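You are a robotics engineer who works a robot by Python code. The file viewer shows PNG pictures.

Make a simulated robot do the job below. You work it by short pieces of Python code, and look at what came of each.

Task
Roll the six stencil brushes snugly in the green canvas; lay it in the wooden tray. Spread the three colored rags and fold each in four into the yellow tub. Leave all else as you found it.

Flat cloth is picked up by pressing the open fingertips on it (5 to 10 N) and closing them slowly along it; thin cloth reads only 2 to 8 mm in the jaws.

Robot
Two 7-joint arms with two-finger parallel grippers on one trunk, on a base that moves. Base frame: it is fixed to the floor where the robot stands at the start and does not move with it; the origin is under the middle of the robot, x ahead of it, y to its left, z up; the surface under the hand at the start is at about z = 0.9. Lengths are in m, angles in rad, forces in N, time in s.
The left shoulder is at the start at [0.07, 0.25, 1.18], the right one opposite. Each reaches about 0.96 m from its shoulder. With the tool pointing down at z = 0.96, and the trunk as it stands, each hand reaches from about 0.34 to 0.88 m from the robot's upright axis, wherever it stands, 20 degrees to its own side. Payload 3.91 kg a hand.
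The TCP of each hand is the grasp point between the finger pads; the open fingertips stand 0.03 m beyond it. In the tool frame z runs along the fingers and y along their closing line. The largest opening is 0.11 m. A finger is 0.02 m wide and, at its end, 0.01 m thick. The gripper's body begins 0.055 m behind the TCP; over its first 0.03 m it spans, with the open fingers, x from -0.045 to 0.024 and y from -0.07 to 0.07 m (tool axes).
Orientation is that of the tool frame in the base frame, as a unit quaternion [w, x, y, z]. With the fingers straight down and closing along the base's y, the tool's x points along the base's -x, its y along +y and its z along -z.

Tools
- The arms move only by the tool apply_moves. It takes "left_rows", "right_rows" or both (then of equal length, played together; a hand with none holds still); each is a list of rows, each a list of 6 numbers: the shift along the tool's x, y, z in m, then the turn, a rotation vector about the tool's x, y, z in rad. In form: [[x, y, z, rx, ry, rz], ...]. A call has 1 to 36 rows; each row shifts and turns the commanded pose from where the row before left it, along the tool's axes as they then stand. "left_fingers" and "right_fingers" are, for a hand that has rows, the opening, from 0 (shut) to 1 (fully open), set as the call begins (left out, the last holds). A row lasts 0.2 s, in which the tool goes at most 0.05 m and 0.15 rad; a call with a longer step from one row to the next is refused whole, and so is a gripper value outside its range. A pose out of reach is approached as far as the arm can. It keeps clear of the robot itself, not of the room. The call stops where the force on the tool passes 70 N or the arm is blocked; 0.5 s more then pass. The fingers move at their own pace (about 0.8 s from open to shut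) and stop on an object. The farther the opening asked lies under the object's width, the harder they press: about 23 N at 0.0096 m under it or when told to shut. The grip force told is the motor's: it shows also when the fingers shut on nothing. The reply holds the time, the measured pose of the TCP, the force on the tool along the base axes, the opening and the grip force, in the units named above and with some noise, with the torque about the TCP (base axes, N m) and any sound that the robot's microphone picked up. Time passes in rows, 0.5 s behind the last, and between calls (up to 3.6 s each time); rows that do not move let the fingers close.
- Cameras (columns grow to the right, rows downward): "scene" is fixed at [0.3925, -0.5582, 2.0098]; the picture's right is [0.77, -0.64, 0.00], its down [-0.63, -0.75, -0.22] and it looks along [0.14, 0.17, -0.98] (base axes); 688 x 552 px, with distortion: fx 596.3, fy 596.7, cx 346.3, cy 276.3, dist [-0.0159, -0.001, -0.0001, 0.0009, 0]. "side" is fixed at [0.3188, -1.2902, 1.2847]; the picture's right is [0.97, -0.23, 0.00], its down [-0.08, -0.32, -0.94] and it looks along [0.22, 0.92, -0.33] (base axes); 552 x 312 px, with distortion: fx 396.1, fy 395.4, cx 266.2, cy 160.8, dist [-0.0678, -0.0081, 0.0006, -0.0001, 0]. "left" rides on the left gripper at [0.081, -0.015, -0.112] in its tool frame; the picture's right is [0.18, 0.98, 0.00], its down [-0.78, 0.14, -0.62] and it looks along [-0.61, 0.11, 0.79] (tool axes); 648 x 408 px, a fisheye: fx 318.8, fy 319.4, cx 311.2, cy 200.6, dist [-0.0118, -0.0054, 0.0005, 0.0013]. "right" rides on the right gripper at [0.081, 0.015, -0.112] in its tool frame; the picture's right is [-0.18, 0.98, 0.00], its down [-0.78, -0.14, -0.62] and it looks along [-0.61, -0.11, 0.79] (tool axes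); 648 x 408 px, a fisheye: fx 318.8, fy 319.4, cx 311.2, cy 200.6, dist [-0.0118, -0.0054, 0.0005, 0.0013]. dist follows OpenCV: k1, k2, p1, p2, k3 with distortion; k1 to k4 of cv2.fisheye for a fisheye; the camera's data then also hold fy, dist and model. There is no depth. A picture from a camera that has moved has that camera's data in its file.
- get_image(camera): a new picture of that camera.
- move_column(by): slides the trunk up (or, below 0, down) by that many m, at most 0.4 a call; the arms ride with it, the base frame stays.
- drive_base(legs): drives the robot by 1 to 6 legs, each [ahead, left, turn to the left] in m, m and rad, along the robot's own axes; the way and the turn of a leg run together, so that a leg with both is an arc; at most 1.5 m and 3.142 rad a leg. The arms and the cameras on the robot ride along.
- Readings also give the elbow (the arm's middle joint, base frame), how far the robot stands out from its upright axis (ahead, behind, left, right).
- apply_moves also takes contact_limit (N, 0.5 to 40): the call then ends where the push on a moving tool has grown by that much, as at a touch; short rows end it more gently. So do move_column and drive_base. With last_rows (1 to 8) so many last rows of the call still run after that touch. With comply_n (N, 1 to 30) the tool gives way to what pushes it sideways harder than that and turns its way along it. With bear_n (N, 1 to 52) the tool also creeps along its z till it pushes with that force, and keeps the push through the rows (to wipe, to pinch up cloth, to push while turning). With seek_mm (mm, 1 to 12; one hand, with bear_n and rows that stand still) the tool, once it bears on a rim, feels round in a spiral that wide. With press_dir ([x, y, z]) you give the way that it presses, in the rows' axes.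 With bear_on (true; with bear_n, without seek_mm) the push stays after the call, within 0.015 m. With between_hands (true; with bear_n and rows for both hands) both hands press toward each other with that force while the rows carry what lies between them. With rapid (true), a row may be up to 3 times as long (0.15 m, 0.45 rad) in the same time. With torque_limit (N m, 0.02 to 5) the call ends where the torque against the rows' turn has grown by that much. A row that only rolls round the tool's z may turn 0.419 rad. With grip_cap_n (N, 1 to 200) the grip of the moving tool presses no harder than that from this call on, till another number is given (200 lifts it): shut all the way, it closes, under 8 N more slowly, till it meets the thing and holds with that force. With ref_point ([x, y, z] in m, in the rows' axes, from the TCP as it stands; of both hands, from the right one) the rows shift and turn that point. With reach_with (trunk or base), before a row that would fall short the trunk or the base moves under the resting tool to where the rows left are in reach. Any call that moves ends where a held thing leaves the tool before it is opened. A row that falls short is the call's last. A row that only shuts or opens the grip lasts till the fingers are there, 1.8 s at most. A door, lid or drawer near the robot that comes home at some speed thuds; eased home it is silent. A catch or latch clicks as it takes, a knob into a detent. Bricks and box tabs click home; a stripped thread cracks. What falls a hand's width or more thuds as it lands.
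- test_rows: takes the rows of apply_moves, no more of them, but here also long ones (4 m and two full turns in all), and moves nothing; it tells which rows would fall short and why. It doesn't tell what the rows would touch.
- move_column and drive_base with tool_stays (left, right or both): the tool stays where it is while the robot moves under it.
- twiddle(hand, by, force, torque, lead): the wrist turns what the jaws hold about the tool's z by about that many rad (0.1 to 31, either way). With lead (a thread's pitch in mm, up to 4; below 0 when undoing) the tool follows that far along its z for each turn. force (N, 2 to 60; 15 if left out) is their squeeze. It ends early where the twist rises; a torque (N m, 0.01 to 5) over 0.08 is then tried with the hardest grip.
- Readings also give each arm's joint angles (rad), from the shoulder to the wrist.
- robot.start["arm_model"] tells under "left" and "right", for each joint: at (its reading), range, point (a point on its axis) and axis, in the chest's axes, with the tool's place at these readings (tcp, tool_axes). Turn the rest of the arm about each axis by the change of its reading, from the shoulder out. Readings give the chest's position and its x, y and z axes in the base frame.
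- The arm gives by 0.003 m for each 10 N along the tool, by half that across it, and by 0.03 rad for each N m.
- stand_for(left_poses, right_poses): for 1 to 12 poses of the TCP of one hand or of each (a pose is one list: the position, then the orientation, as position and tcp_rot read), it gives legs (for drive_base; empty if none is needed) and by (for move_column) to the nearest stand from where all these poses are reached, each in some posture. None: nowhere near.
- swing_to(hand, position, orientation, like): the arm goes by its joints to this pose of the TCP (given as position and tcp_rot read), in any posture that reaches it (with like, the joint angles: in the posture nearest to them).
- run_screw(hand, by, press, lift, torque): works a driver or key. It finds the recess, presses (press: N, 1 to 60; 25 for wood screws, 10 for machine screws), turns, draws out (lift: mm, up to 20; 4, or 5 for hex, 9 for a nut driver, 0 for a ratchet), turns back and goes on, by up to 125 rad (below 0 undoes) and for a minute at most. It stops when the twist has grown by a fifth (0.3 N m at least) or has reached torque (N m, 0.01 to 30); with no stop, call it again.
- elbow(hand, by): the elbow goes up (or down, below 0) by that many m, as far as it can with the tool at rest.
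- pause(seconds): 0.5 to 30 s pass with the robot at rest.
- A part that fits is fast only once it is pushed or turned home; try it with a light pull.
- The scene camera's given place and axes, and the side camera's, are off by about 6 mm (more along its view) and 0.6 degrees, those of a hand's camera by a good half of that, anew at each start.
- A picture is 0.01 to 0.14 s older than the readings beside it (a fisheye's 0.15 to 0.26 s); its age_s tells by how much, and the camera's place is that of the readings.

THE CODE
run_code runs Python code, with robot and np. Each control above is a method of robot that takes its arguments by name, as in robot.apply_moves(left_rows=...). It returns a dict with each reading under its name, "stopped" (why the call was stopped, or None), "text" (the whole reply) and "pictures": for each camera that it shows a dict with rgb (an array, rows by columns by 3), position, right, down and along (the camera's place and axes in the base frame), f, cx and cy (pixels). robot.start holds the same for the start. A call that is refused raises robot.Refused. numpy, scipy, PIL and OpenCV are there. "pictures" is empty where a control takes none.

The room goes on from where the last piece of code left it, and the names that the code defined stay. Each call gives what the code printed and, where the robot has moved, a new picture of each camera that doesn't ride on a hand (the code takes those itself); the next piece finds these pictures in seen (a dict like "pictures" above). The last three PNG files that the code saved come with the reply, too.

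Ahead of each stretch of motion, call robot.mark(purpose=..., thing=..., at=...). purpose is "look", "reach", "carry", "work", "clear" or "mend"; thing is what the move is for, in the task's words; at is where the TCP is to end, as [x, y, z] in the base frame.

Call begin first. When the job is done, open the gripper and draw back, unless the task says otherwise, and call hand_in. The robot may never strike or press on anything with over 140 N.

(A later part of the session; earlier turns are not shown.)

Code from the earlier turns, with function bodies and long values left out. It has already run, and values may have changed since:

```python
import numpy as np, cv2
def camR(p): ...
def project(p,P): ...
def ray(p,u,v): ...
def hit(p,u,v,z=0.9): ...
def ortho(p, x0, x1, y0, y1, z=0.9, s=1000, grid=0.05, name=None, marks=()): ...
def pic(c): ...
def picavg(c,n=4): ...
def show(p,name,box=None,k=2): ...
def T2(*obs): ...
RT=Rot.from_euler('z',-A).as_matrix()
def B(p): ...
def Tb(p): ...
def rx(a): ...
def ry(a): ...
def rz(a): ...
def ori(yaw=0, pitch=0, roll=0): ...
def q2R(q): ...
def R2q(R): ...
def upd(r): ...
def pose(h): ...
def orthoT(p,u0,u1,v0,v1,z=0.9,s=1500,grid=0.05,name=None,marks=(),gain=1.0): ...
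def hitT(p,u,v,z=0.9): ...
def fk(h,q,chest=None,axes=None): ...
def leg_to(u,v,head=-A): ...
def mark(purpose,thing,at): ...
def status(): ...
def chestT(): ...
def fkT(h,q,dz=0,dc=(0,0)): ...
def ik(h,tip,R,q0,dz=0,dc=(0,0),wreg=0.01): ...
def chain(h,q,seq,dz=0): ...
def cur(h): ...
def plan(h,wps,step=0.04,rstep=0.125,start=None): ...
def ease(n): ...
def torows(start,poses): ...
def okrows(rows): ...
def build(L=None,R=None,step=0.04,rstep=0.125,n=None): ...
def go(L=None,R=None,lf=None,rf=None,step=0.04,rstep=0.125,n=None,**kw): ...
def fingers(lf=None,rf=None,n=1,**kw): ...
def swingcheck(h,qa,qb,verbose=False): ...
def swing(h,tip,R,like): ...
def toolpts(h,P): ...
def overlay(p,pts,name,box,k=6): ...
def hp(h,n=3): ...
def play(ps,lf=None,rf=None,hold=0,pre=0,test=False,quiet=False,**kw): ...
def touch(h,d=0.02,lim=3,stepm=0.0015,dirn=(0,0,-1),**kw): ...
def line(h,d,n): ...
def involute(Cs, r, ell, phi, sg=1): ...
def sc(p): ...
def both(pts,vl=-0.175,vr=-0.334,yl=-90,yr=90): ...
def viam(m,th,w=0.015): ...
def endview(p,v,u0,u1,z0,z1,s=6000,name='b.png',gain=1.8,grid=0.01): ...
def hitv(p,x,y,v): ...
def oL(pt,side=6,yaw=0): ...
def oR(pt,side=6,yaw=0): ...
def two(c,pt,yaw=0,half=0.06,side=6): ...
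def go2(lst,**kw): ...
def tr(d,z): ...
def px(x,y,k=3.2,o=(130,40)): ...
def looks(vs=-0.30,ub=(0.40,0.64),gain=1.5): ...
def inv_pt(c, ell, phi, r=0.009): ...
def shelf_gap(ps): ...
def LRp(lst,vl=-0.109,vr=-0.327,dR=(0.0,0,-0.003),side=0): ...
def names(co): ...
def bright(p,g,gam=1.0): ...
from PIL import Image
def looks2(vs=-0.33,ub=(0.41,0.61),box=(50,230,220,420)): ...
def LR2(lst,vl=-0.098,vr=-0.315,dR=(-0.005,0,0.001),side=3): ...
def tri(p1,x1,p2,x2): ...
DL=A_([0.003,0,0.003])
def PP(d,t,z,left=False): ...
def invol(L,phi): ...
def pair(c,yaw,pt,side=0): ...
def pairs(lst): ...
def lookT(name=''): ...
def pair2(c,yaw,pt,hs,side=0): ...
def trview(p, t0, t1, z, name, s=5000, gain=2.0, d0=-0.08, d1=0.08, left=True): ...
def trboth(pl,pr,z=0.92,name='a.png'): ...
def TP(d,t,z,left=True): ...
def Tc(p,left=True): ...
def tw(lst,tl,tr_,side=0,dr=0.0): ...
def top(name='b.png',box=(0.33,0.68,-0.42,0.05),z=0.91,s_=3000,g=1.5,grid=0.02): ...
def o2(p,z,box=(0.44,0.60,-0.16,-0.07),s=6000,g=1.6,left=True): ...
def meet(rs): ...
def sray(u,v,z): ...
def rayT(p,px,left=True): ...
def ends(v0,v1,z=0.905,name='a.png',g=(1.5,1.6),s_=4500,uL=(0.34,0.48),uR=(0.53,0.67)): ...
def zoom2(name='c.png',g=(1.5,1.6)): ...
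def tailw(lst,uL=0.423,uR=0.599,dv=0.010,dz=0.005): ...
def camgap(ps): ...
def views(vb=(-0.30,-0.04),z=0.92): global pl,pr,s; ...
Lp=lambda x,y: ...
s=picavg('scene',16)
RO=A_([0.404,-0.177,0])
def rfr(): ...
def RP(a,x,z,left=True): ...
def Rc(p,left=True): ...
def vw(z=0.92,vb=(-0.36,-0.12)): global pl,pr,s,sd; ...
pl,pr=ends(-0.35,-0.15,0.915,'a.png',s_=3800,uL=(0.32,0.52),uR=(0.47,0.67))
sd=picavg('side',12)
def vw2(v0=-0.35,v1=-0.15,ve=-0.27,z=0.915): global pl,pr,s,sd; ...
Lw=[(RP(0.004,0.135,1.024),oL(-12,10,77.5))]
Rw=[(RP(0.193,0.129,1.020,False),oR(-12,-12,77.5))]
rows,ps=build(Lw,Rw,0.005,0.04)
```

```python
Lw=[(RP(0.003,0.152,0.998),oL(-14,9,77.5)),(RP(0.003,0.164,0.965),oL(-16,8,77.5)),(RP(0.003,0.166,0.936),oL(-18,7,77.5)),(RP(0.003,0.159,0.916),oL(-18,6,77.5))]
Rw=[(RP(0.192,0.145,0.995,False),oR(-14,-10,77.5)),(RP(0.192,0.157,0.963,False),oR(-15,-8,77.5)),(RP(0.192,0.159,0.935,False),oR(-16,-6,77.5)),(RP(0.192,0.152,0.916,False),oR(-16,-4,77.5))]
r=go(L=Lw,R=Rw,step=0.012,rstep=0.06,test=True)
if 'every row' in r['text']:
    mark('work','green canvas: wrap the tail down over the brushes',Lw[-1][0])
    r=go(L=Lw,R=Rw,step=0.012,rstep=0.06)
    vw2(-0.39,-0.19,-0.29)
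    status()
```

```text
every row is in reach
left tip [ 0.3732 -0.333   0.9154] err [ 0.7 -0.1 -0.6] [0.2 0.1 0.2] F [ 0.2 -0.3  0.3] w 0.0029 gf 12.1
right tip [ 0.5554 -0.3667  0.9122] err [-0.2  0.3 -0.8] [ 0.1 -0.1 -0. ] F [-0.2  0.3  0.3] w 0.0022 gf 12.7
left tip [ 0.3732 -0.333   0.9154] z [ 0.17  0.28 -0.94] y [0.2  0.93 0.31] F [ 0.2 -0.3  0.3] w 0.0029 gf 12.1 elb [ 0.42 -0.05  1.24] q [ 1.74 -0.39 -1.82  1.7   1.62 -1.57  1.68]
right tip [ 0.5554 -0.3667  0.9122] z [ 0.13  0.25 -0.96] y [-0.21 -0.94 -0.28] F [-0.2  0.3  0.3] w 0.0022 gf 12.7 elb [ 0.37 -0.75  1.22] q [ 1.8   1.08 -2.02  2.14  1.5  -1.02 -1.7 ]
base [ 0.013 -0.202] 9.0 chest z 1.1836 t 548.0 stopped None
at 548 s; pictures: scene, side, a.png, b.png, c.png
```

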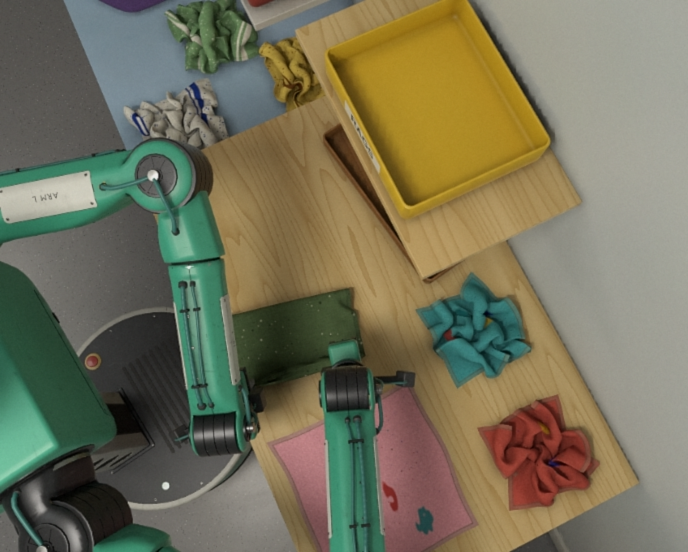

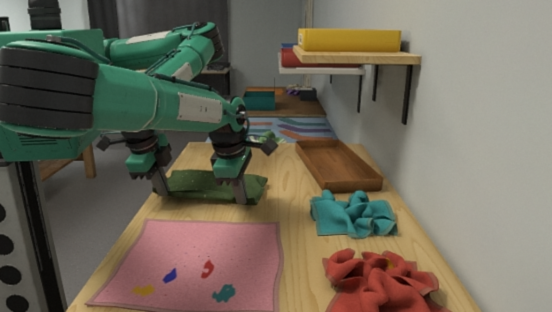

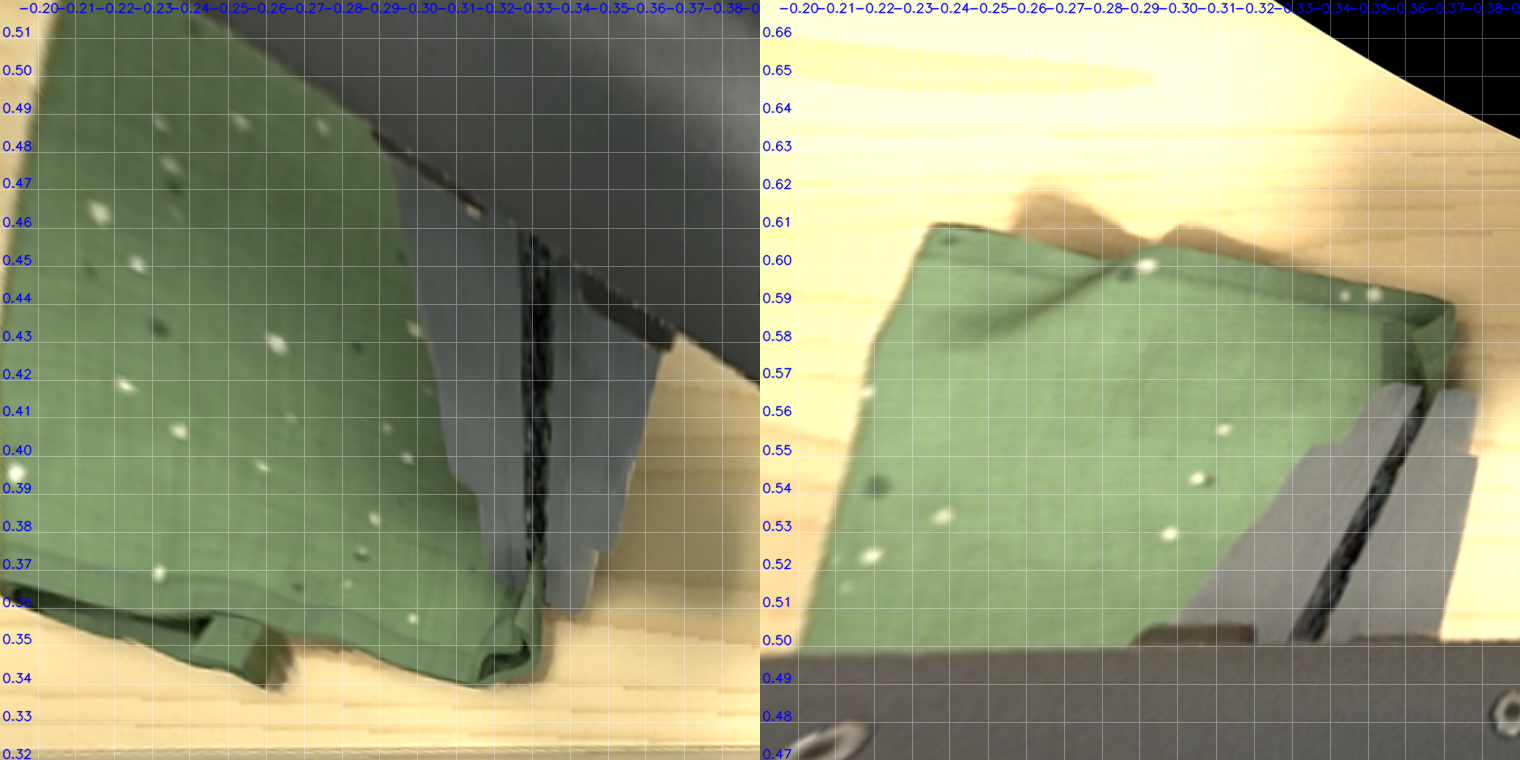

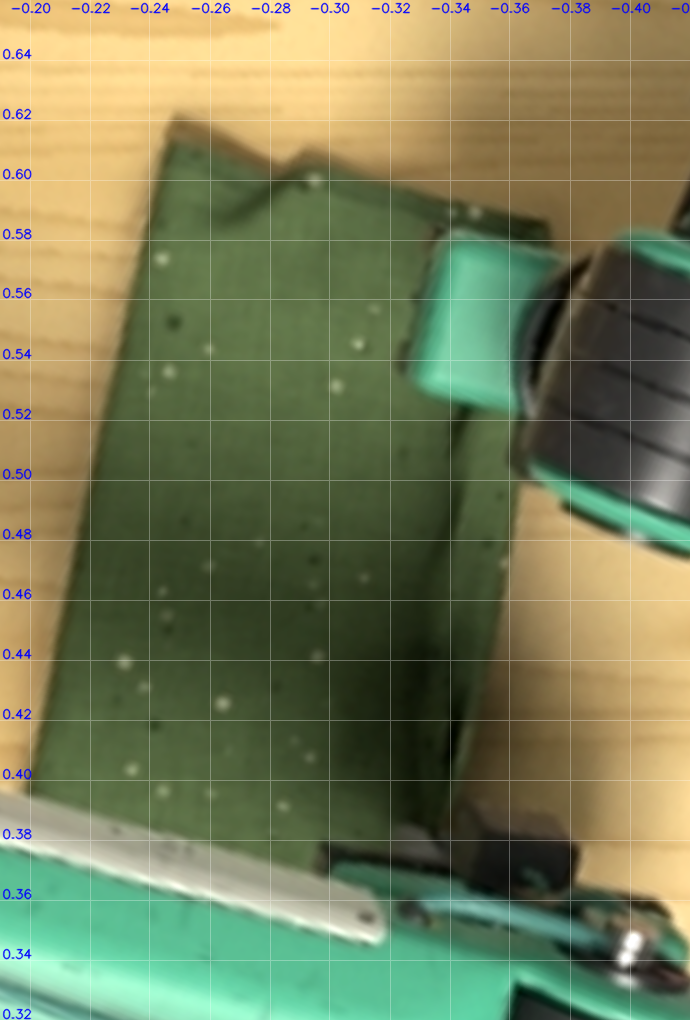

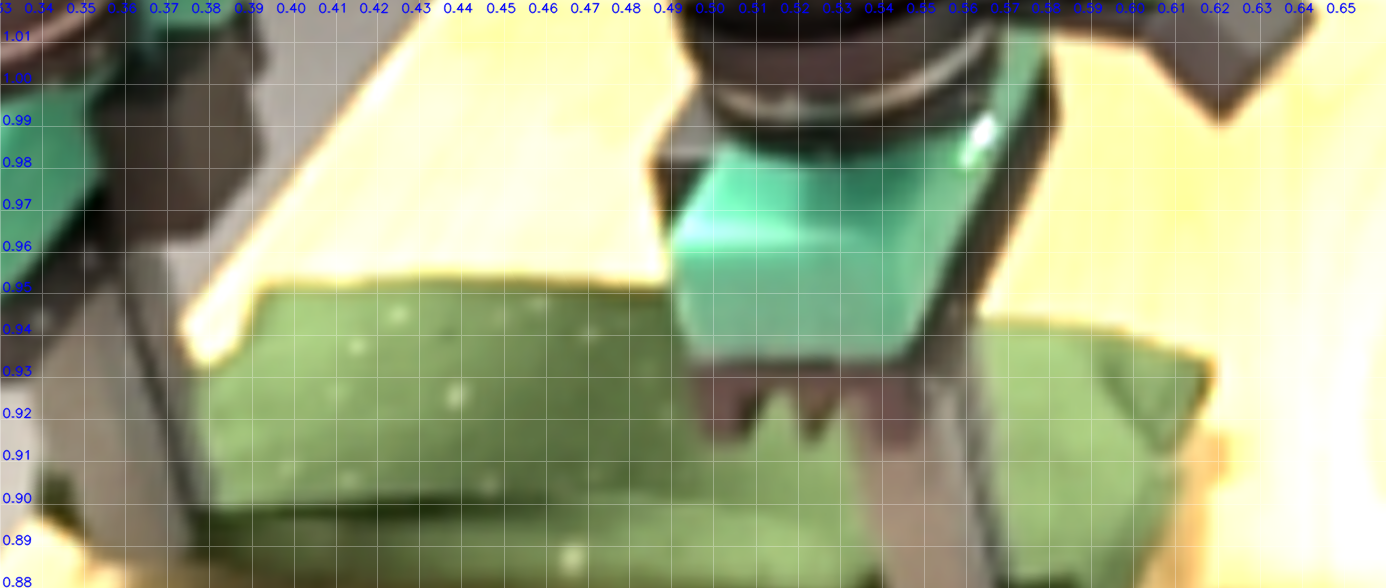

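```python
mark('work','green canvas: smooth out the folded hem',RP(0.003,0.152,0.925))
fingers(0.022,0.022,n=2,grip_cap_n=200)
r=go(L=[(RP(0.003,0.152,0.928),oL(4,6,77.5))],R=[(RP(0.192,0.146,0.928,False),oR(4,-3,77.5))],lf=0.046,rf=0.046,step=0.01,rstep=0.1)
vw2(-0.39,-0.19,-0.34,0.91)
```

```text
left tip [ 0.3728 -0.3334  0.9156] err [-0.5 -0.3  0.2] [ 0.  -0.1 -0. ] F [-0.2 -0.3  0.2] w 0.0218 gf 0.1
right tip [ 0.5557 -0.3672  0.9124] err [ 0.3 -0.5  0.2] [ 0.1  0.1 -0.1] F [0.4 0.1 0.6] w 0.0222 gf 0.1
left tip [ 0.3742 -0.3253  0.9279] err [ 0.2  0.8 -0.1] [ 0.  -0.1  0.1] F [-0.1 -0.3  0.4] w 0.0458 gf 0.1
right tip [ 0.5569 -0.3612  0.9256] err [ 0.1 -0.1  0.6] [-0.3 -0.1 -0.1] F [-0.4  0.3  0.6] w 0.0462 gf 0.1
at 551 s; pictures: scene, side, a.png, b.png, c.png
```

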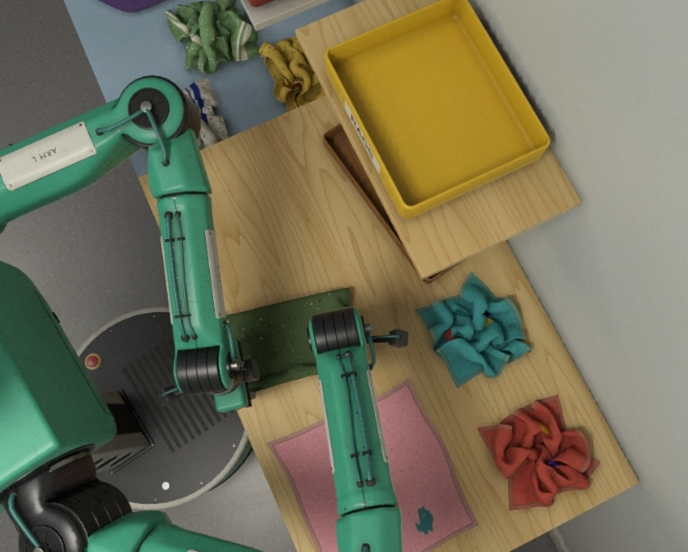

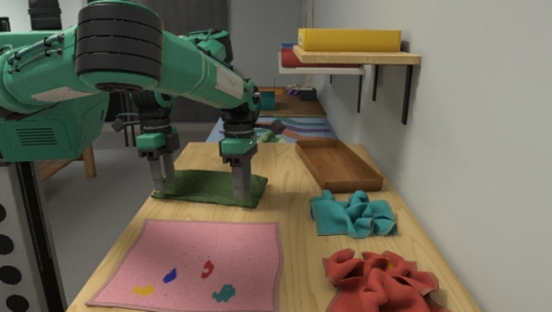

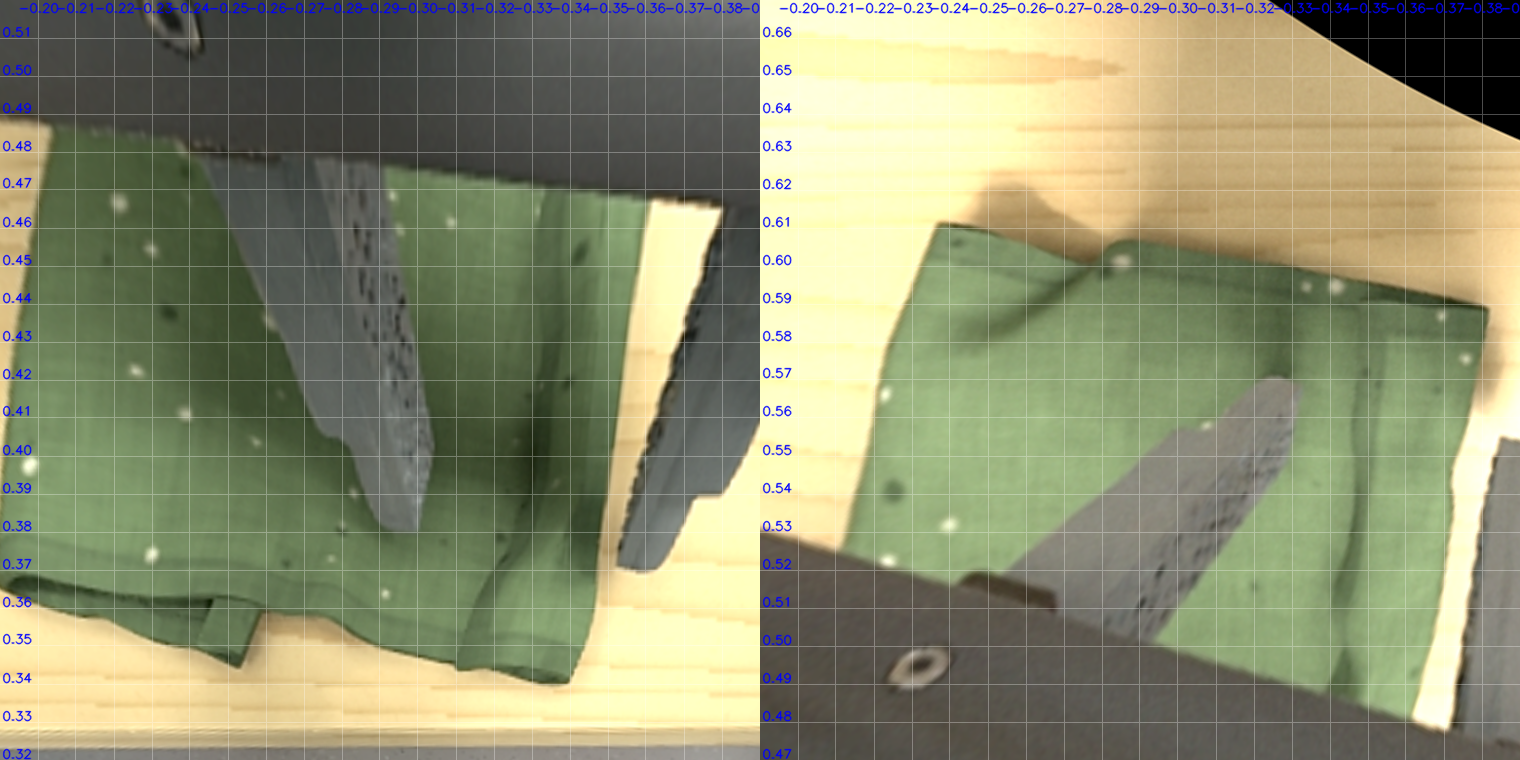

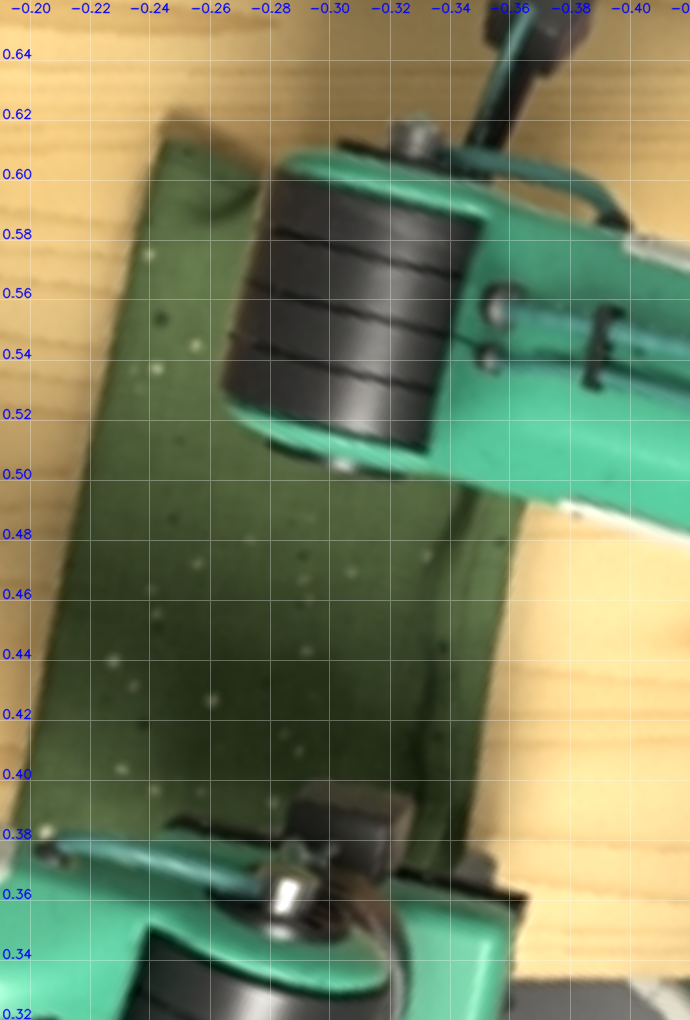

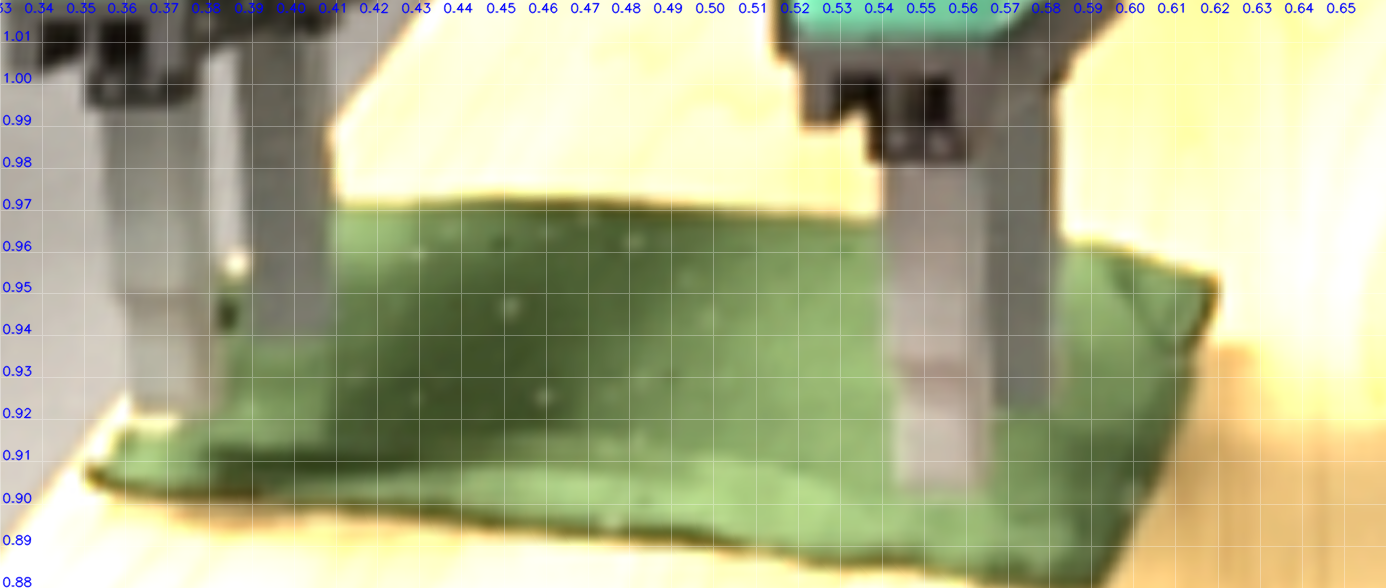

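```python
mark('reach','green canvas roll: both ends',RP(-0.019,0.089,0.935))
r=go(L=[(RP(-0.006,0.135,0.944),oL(0,4,77.5)),(RP(-0.019,0.089,0.944),oL(-6,2,77.5))],R=[(RP(0.197,0.128,0.944,False),oR(0,-1,77.5)),(RP(0.201,0.081,0.944,False),oR(-6,1,77.5))],lf=0.038,rf=0.038,step=0.02,rstep=0.1)
def rview(p,a0,a1,x0,x1,z,left=True,s_=5500,g=1.5,grid=0.01):
    # ortho view in the roll frame: up = +a, right = +x
    Wd=int((x1-x0)*s_);H=int((a1-a0)*s_)
    X,Aa=np.meshgrid(x0+(np.arange(Wd)+.5)/s_,a1-(np.arange(H)+.5)/s_)
    ah,ch=rfr()
    P=RO+Aa.ravel()[:,None]*ah+X.ravel()[:,None]*ch+[0,0,z]-(0 if left else DL)
    uv=project(p,P@RT.T).astype(np.float32).reshape(H,Wd,2)
    im=cv2.remap(bright(p,g,0.8)['rgb'],uv[...,0],uv[...,1],cv2.INTER_CUBIC);ov=im.copy()
    xs=np.arange(np.ceil(x0/grid),x1/grid)*grid; As=np.arange(np.ceil(a0/grid),a1/grid)*grid
    for x in xs: c=int((x-x0)*s_);cv2.line(ov,(c,0),(c,H),(255,255,255),1)
    for a in As: r_=int((a1-a)*s_);cv2.line(ov,(0,r_),(Wd,r_),(255,255,255),1)
    im=cv2.addWeighted(ov,.25,im,.75,0)
    for x in xs: cv2.putText(im,f'{x:.2f}',(int((x-x0)*s_)-16,12),0,.42,(0,0,255),1,cv2.LINE_AA)
    for a in As: cv2.putText(im,f'{a:.2f}',(2,int((a1-a)*s_)-2),0,.42,(0,0,255),1,cv2.LINE_AA)
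    return im
def rboth(z=0.912,x0=0.0,x1=0.14,name='a.png'):
    global pl,pr
    pl=hp('left',6);pr=hp('right',6)
    Image.fromarray(np.hstack([rview(pl,-0.06,0.04,x0,x1,z),rview(pr,0.15,0.25,x0,x1,z,False,g=1.6)])).save(name)
rboth()
zoom2('b.png')
sd=picavg('side',12); endview(sd,-0.29,0.33,0.66,0.86,1.0,s=4200,name='c.png',gain=1.8)
```

```text
left tip [ 0.3662 -0.2598  0.944 ] err [-0.  0. -0.] [-0.3 -0.1 -0.4] F [-0.1 -0.3  0.4] w 0.0378 gf 0.0
right tip [ 0.5795 -0.2986  0.9409] err [-0.2  1.  -0.1] [0.1 0.2 0.2] F [-0.1 -0.2  0.9] w 0.0382 gf 0.1
at 552 s; pictures: scene, side, a.png, b.png, c.png
```

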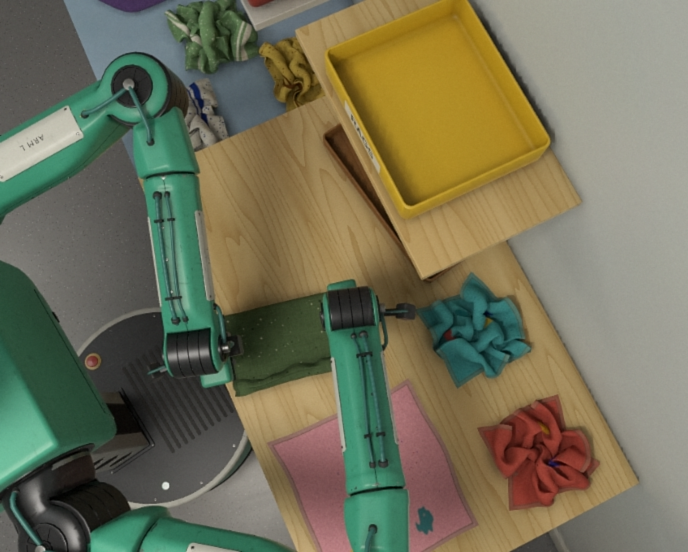

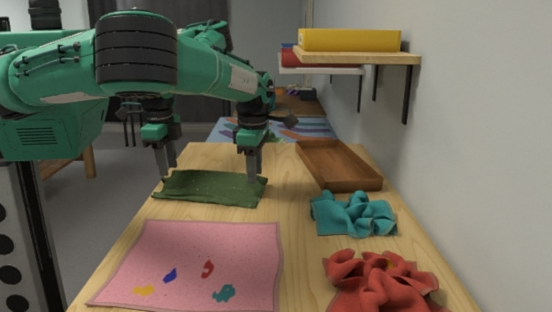

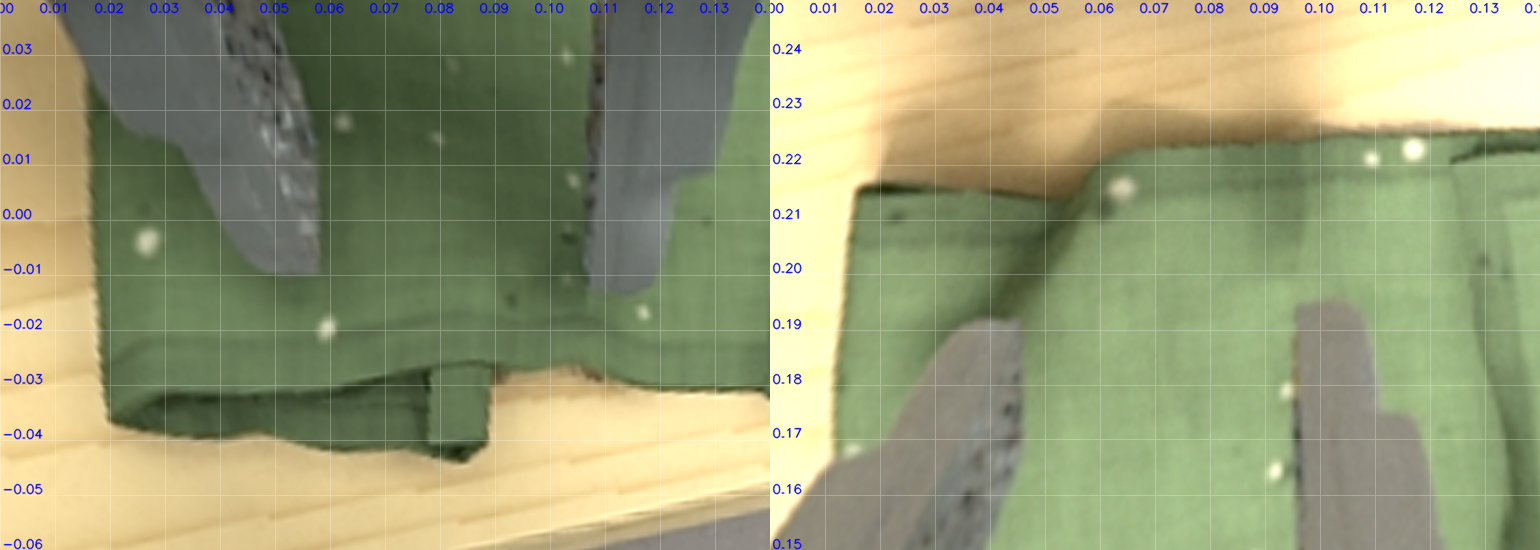

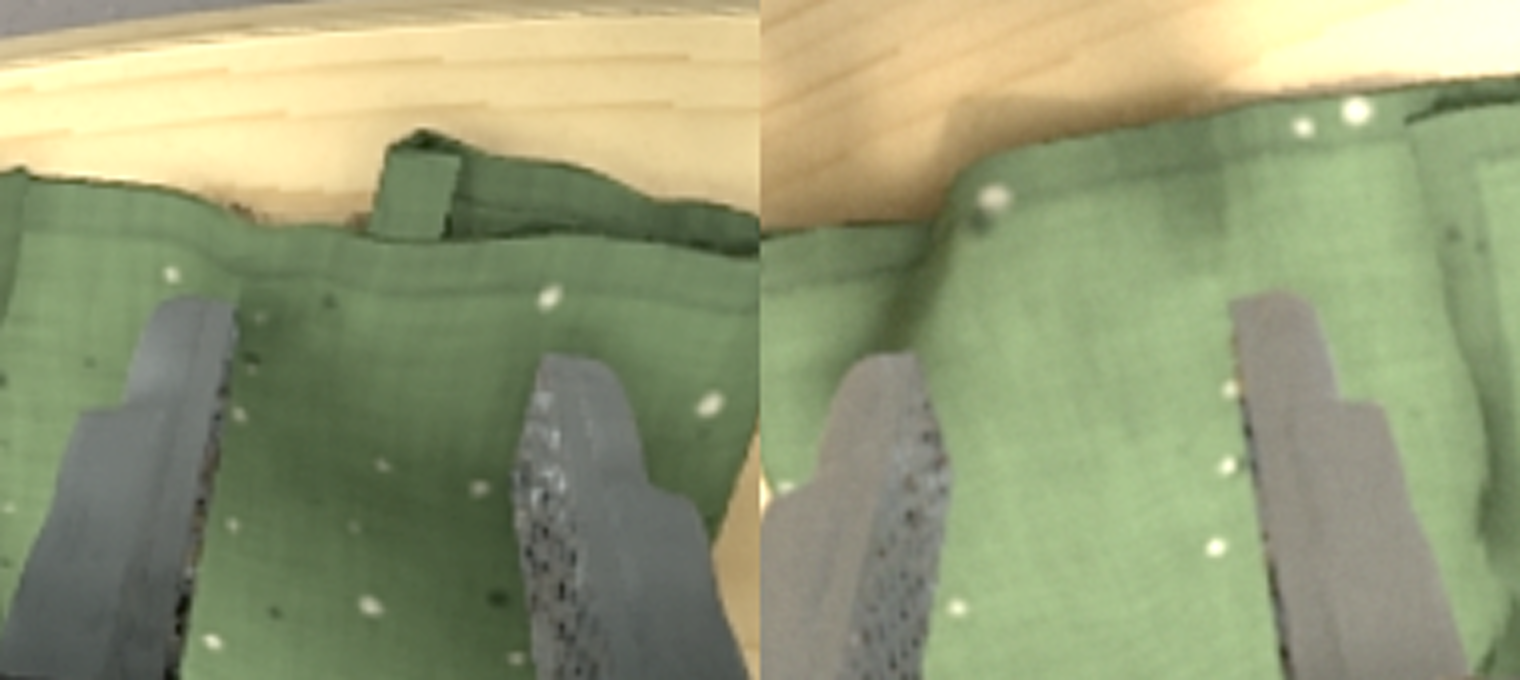

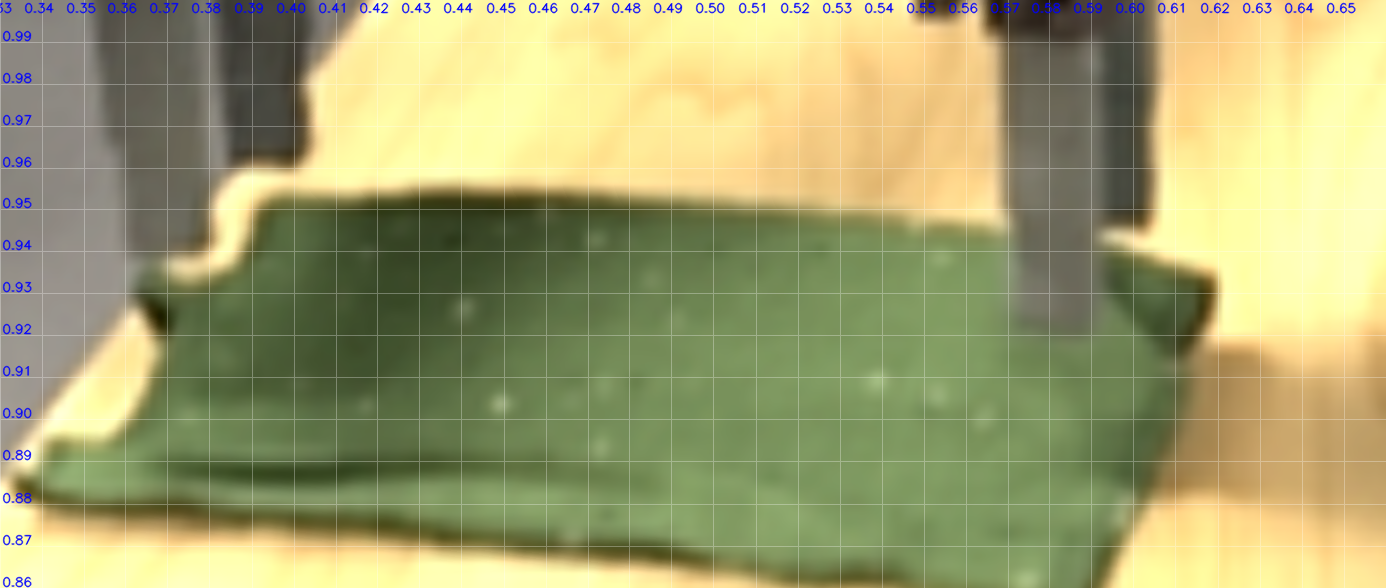

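```python
r=go(L=[(RP(-0.020,0.089,0.926),oL(-6,2,77.5))],R=[(RP(0.202,0.079,0.926,False),oR(-6,1,77.5))],rf=0.042,step=0.012)
r=play({'left':line('left',(0,0,-0.021),10),'right':line('right',(0,0,-0.021),10)},contact_limit=3)
print(Rc(pose('left')[0]).round(4),Rc(pose('right')[0],False).round(4))
rboth(0.908); zoom2('b.png')
sd=picavg('side',12); endview(sd,-0.29,0.33,0.66,0.86,1.0,s=4200,name='c.png',gain=1.8)
```

```text
left tip [ 0.3649 -0.26    0.9259] err [-0.3 -0.5 -0.1] [0.2 0.4 0.1] F [-0.2 -0.1  0.1] w 0.0378 gf 0.1
right tip [ 0.5811 -0.2991  0.9227] err [ 0.  -1.3 -0.3] [ 0.  -0.1 -0.3] F [-0.1  0.1  0.7] w 0.0422 gf 0.0
left tip [ 0.3652 -0.2596  0.907 ] err [0.3 0.5 2.1] [ 0.  -0.1 -0. ] F [-0.5 -0.   0.6] w 0.0378 gf 0.0
right tip [ 0.5812 -0.299   0.9044] err [0.1 0.1 2.7] [ 0.   0.  -0.1] F [-0.1  0.2  1.6] w 0.0422 gf 0.0
STOP: stopped in row 10 (right hand): the force on the tool changed by as much as was asked; the commanded pose now lies on the row's line, as far along as the tool got ["stopped in row 10 (right hand): the force on the tool changed by as much as was asked; the commanded pose now lies on the row's line, as far along as the tool got"]
[-0.02   0.089  0.907] [0.2023 0.0801 0.9074]
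at 556 s; pictures: scene, side, a.png, b.png, c.png
```

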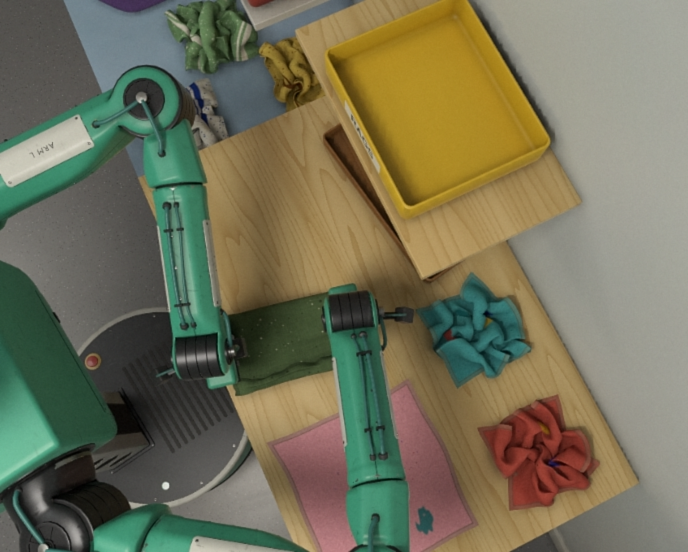

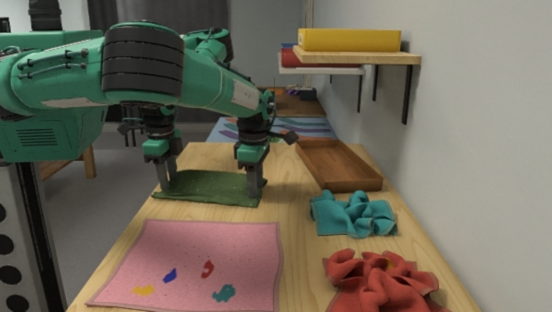

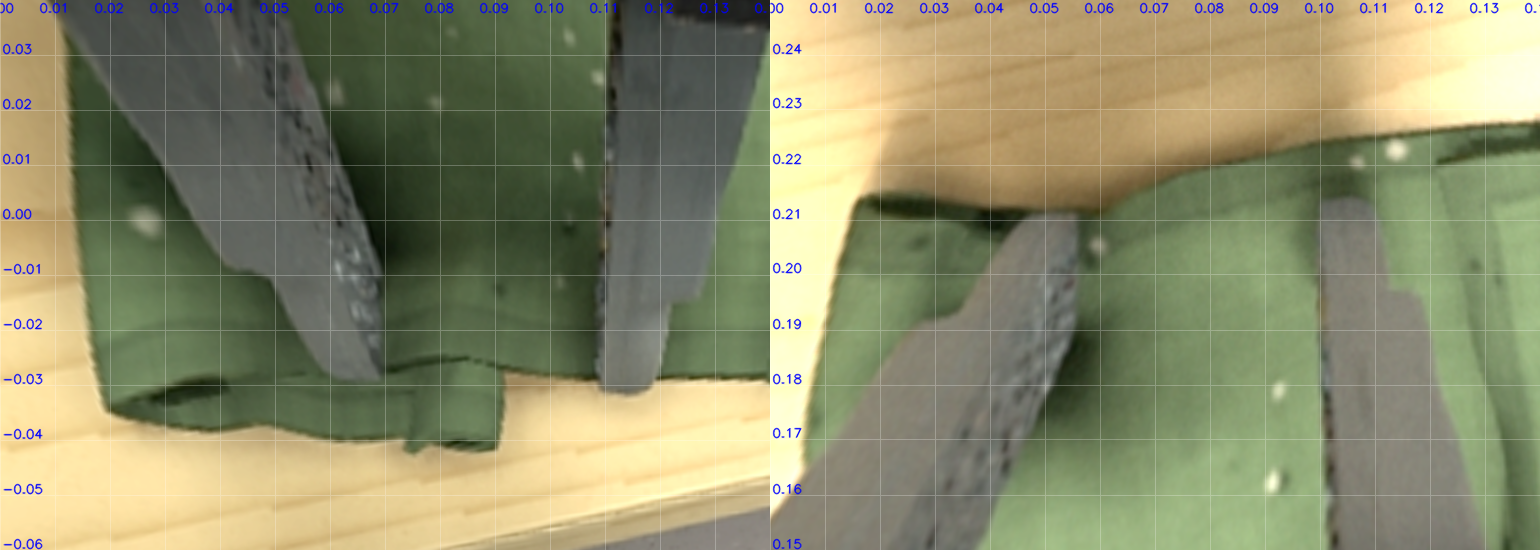

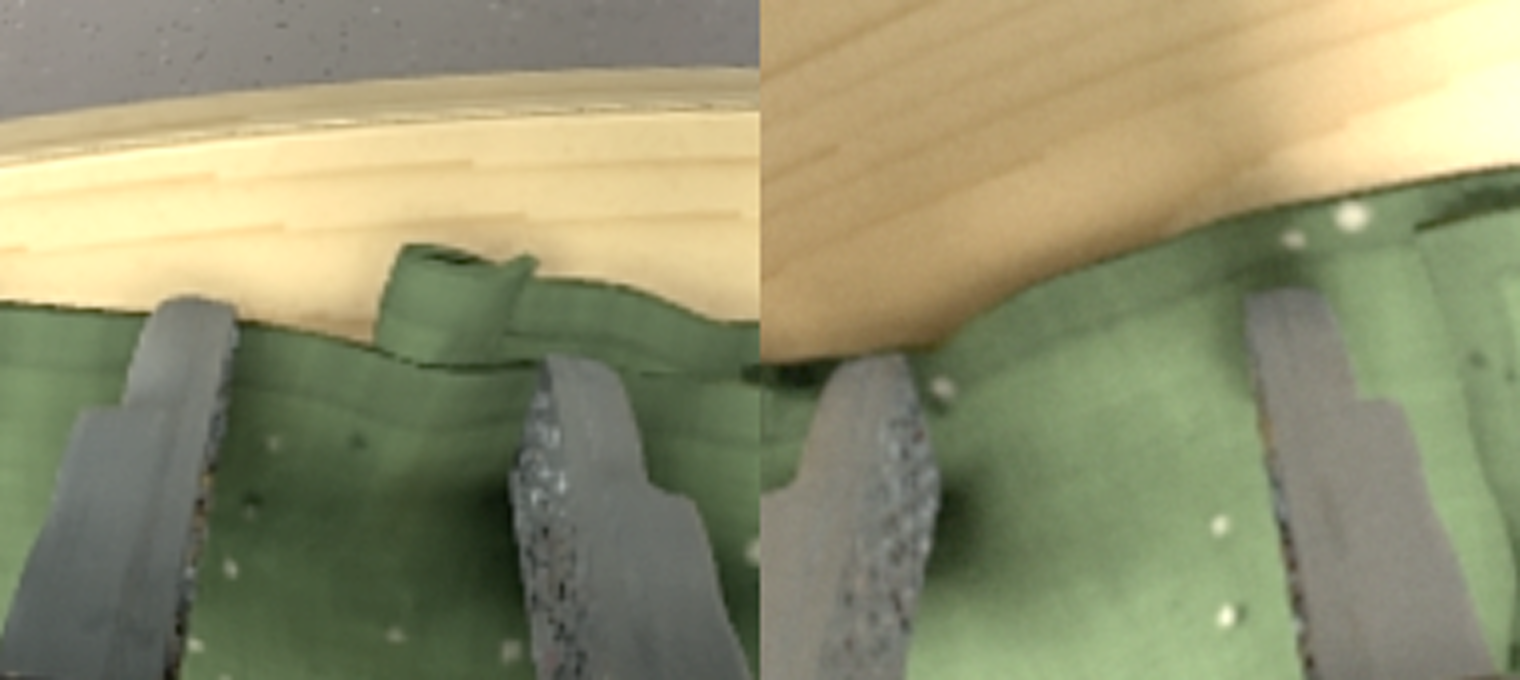

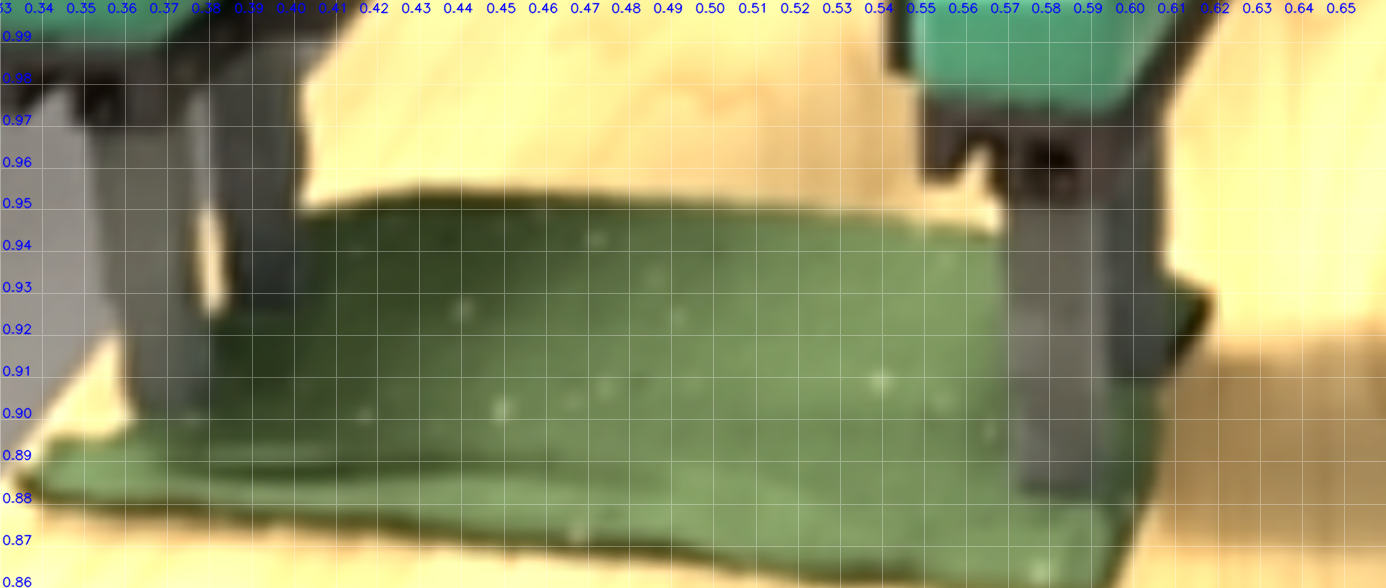

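```python
mark('reach','green canvas roll: pinch both ends',pose('left')[0])
r=play({'left':[cur('left')]*2,'right':[cur('right')]*2},bear_n=5)
ah,ch=rfr(); n=13
pL,_=cur('left'); pR,_=cur('right')
ps={'left':[(pL-ch*0.011*(i+1)/n,oL(-6-6*(i+1)/n,2,77.5)) for i in range(n)],'right':[(pR-ch*0.012*(i+1)/n,oR(-6-6*(i+1)/n,1,77.5)) for i in range(n)]}
r=play(ps,lf=0,rf=0,bear_n=5,grip_cap_n=7.8,hold=2)
print(Rc(pose('left')[0]).round(4),Rc(pose('right')[0],False).round(4))
rboth(0.908); zoom2('b.png')
sd=picavg('side',12); endview(sd,-0.29,0.33,0.66,0.86,1.0,s=4200,name='c.png',gain=1.8)
```

```text
left tip [ 0.365  -0.2594  0.9065] err [-0.2  0.2 -0.5] [-0.1 -0.  -0. ] F [-0.3  0.7  5. ] w 0.0376 gf 0.0
right tip [ 0.5809 -0.298   0.9043] err [-0.4  0.9 -0.1] [ 0.  -0.   0.1] F [-0.  -0.2  3.4] w 0.0424 gf 0.4
left tip [ 0.3679 -0.249   0.9069] err [ 0.5 -0.4  0.4] [-0.2 -0.1  0.1] F [-0.3 -1.3  3.9] w 0.0054 gf 7.3
right tip [ 0.5832 -0.2861  0.9039] err [-0.3  0.2 -0.4] [-0.1 -0.   0.4] F [-0.7 -0.8  4. ] w 0.0042 gf 7.7
[-0.0197  0.0782  0.9069] [0.2015 0.0671 0.9069]
at 560 s; pictures: scene, side, a.png, b.png, c.png
```

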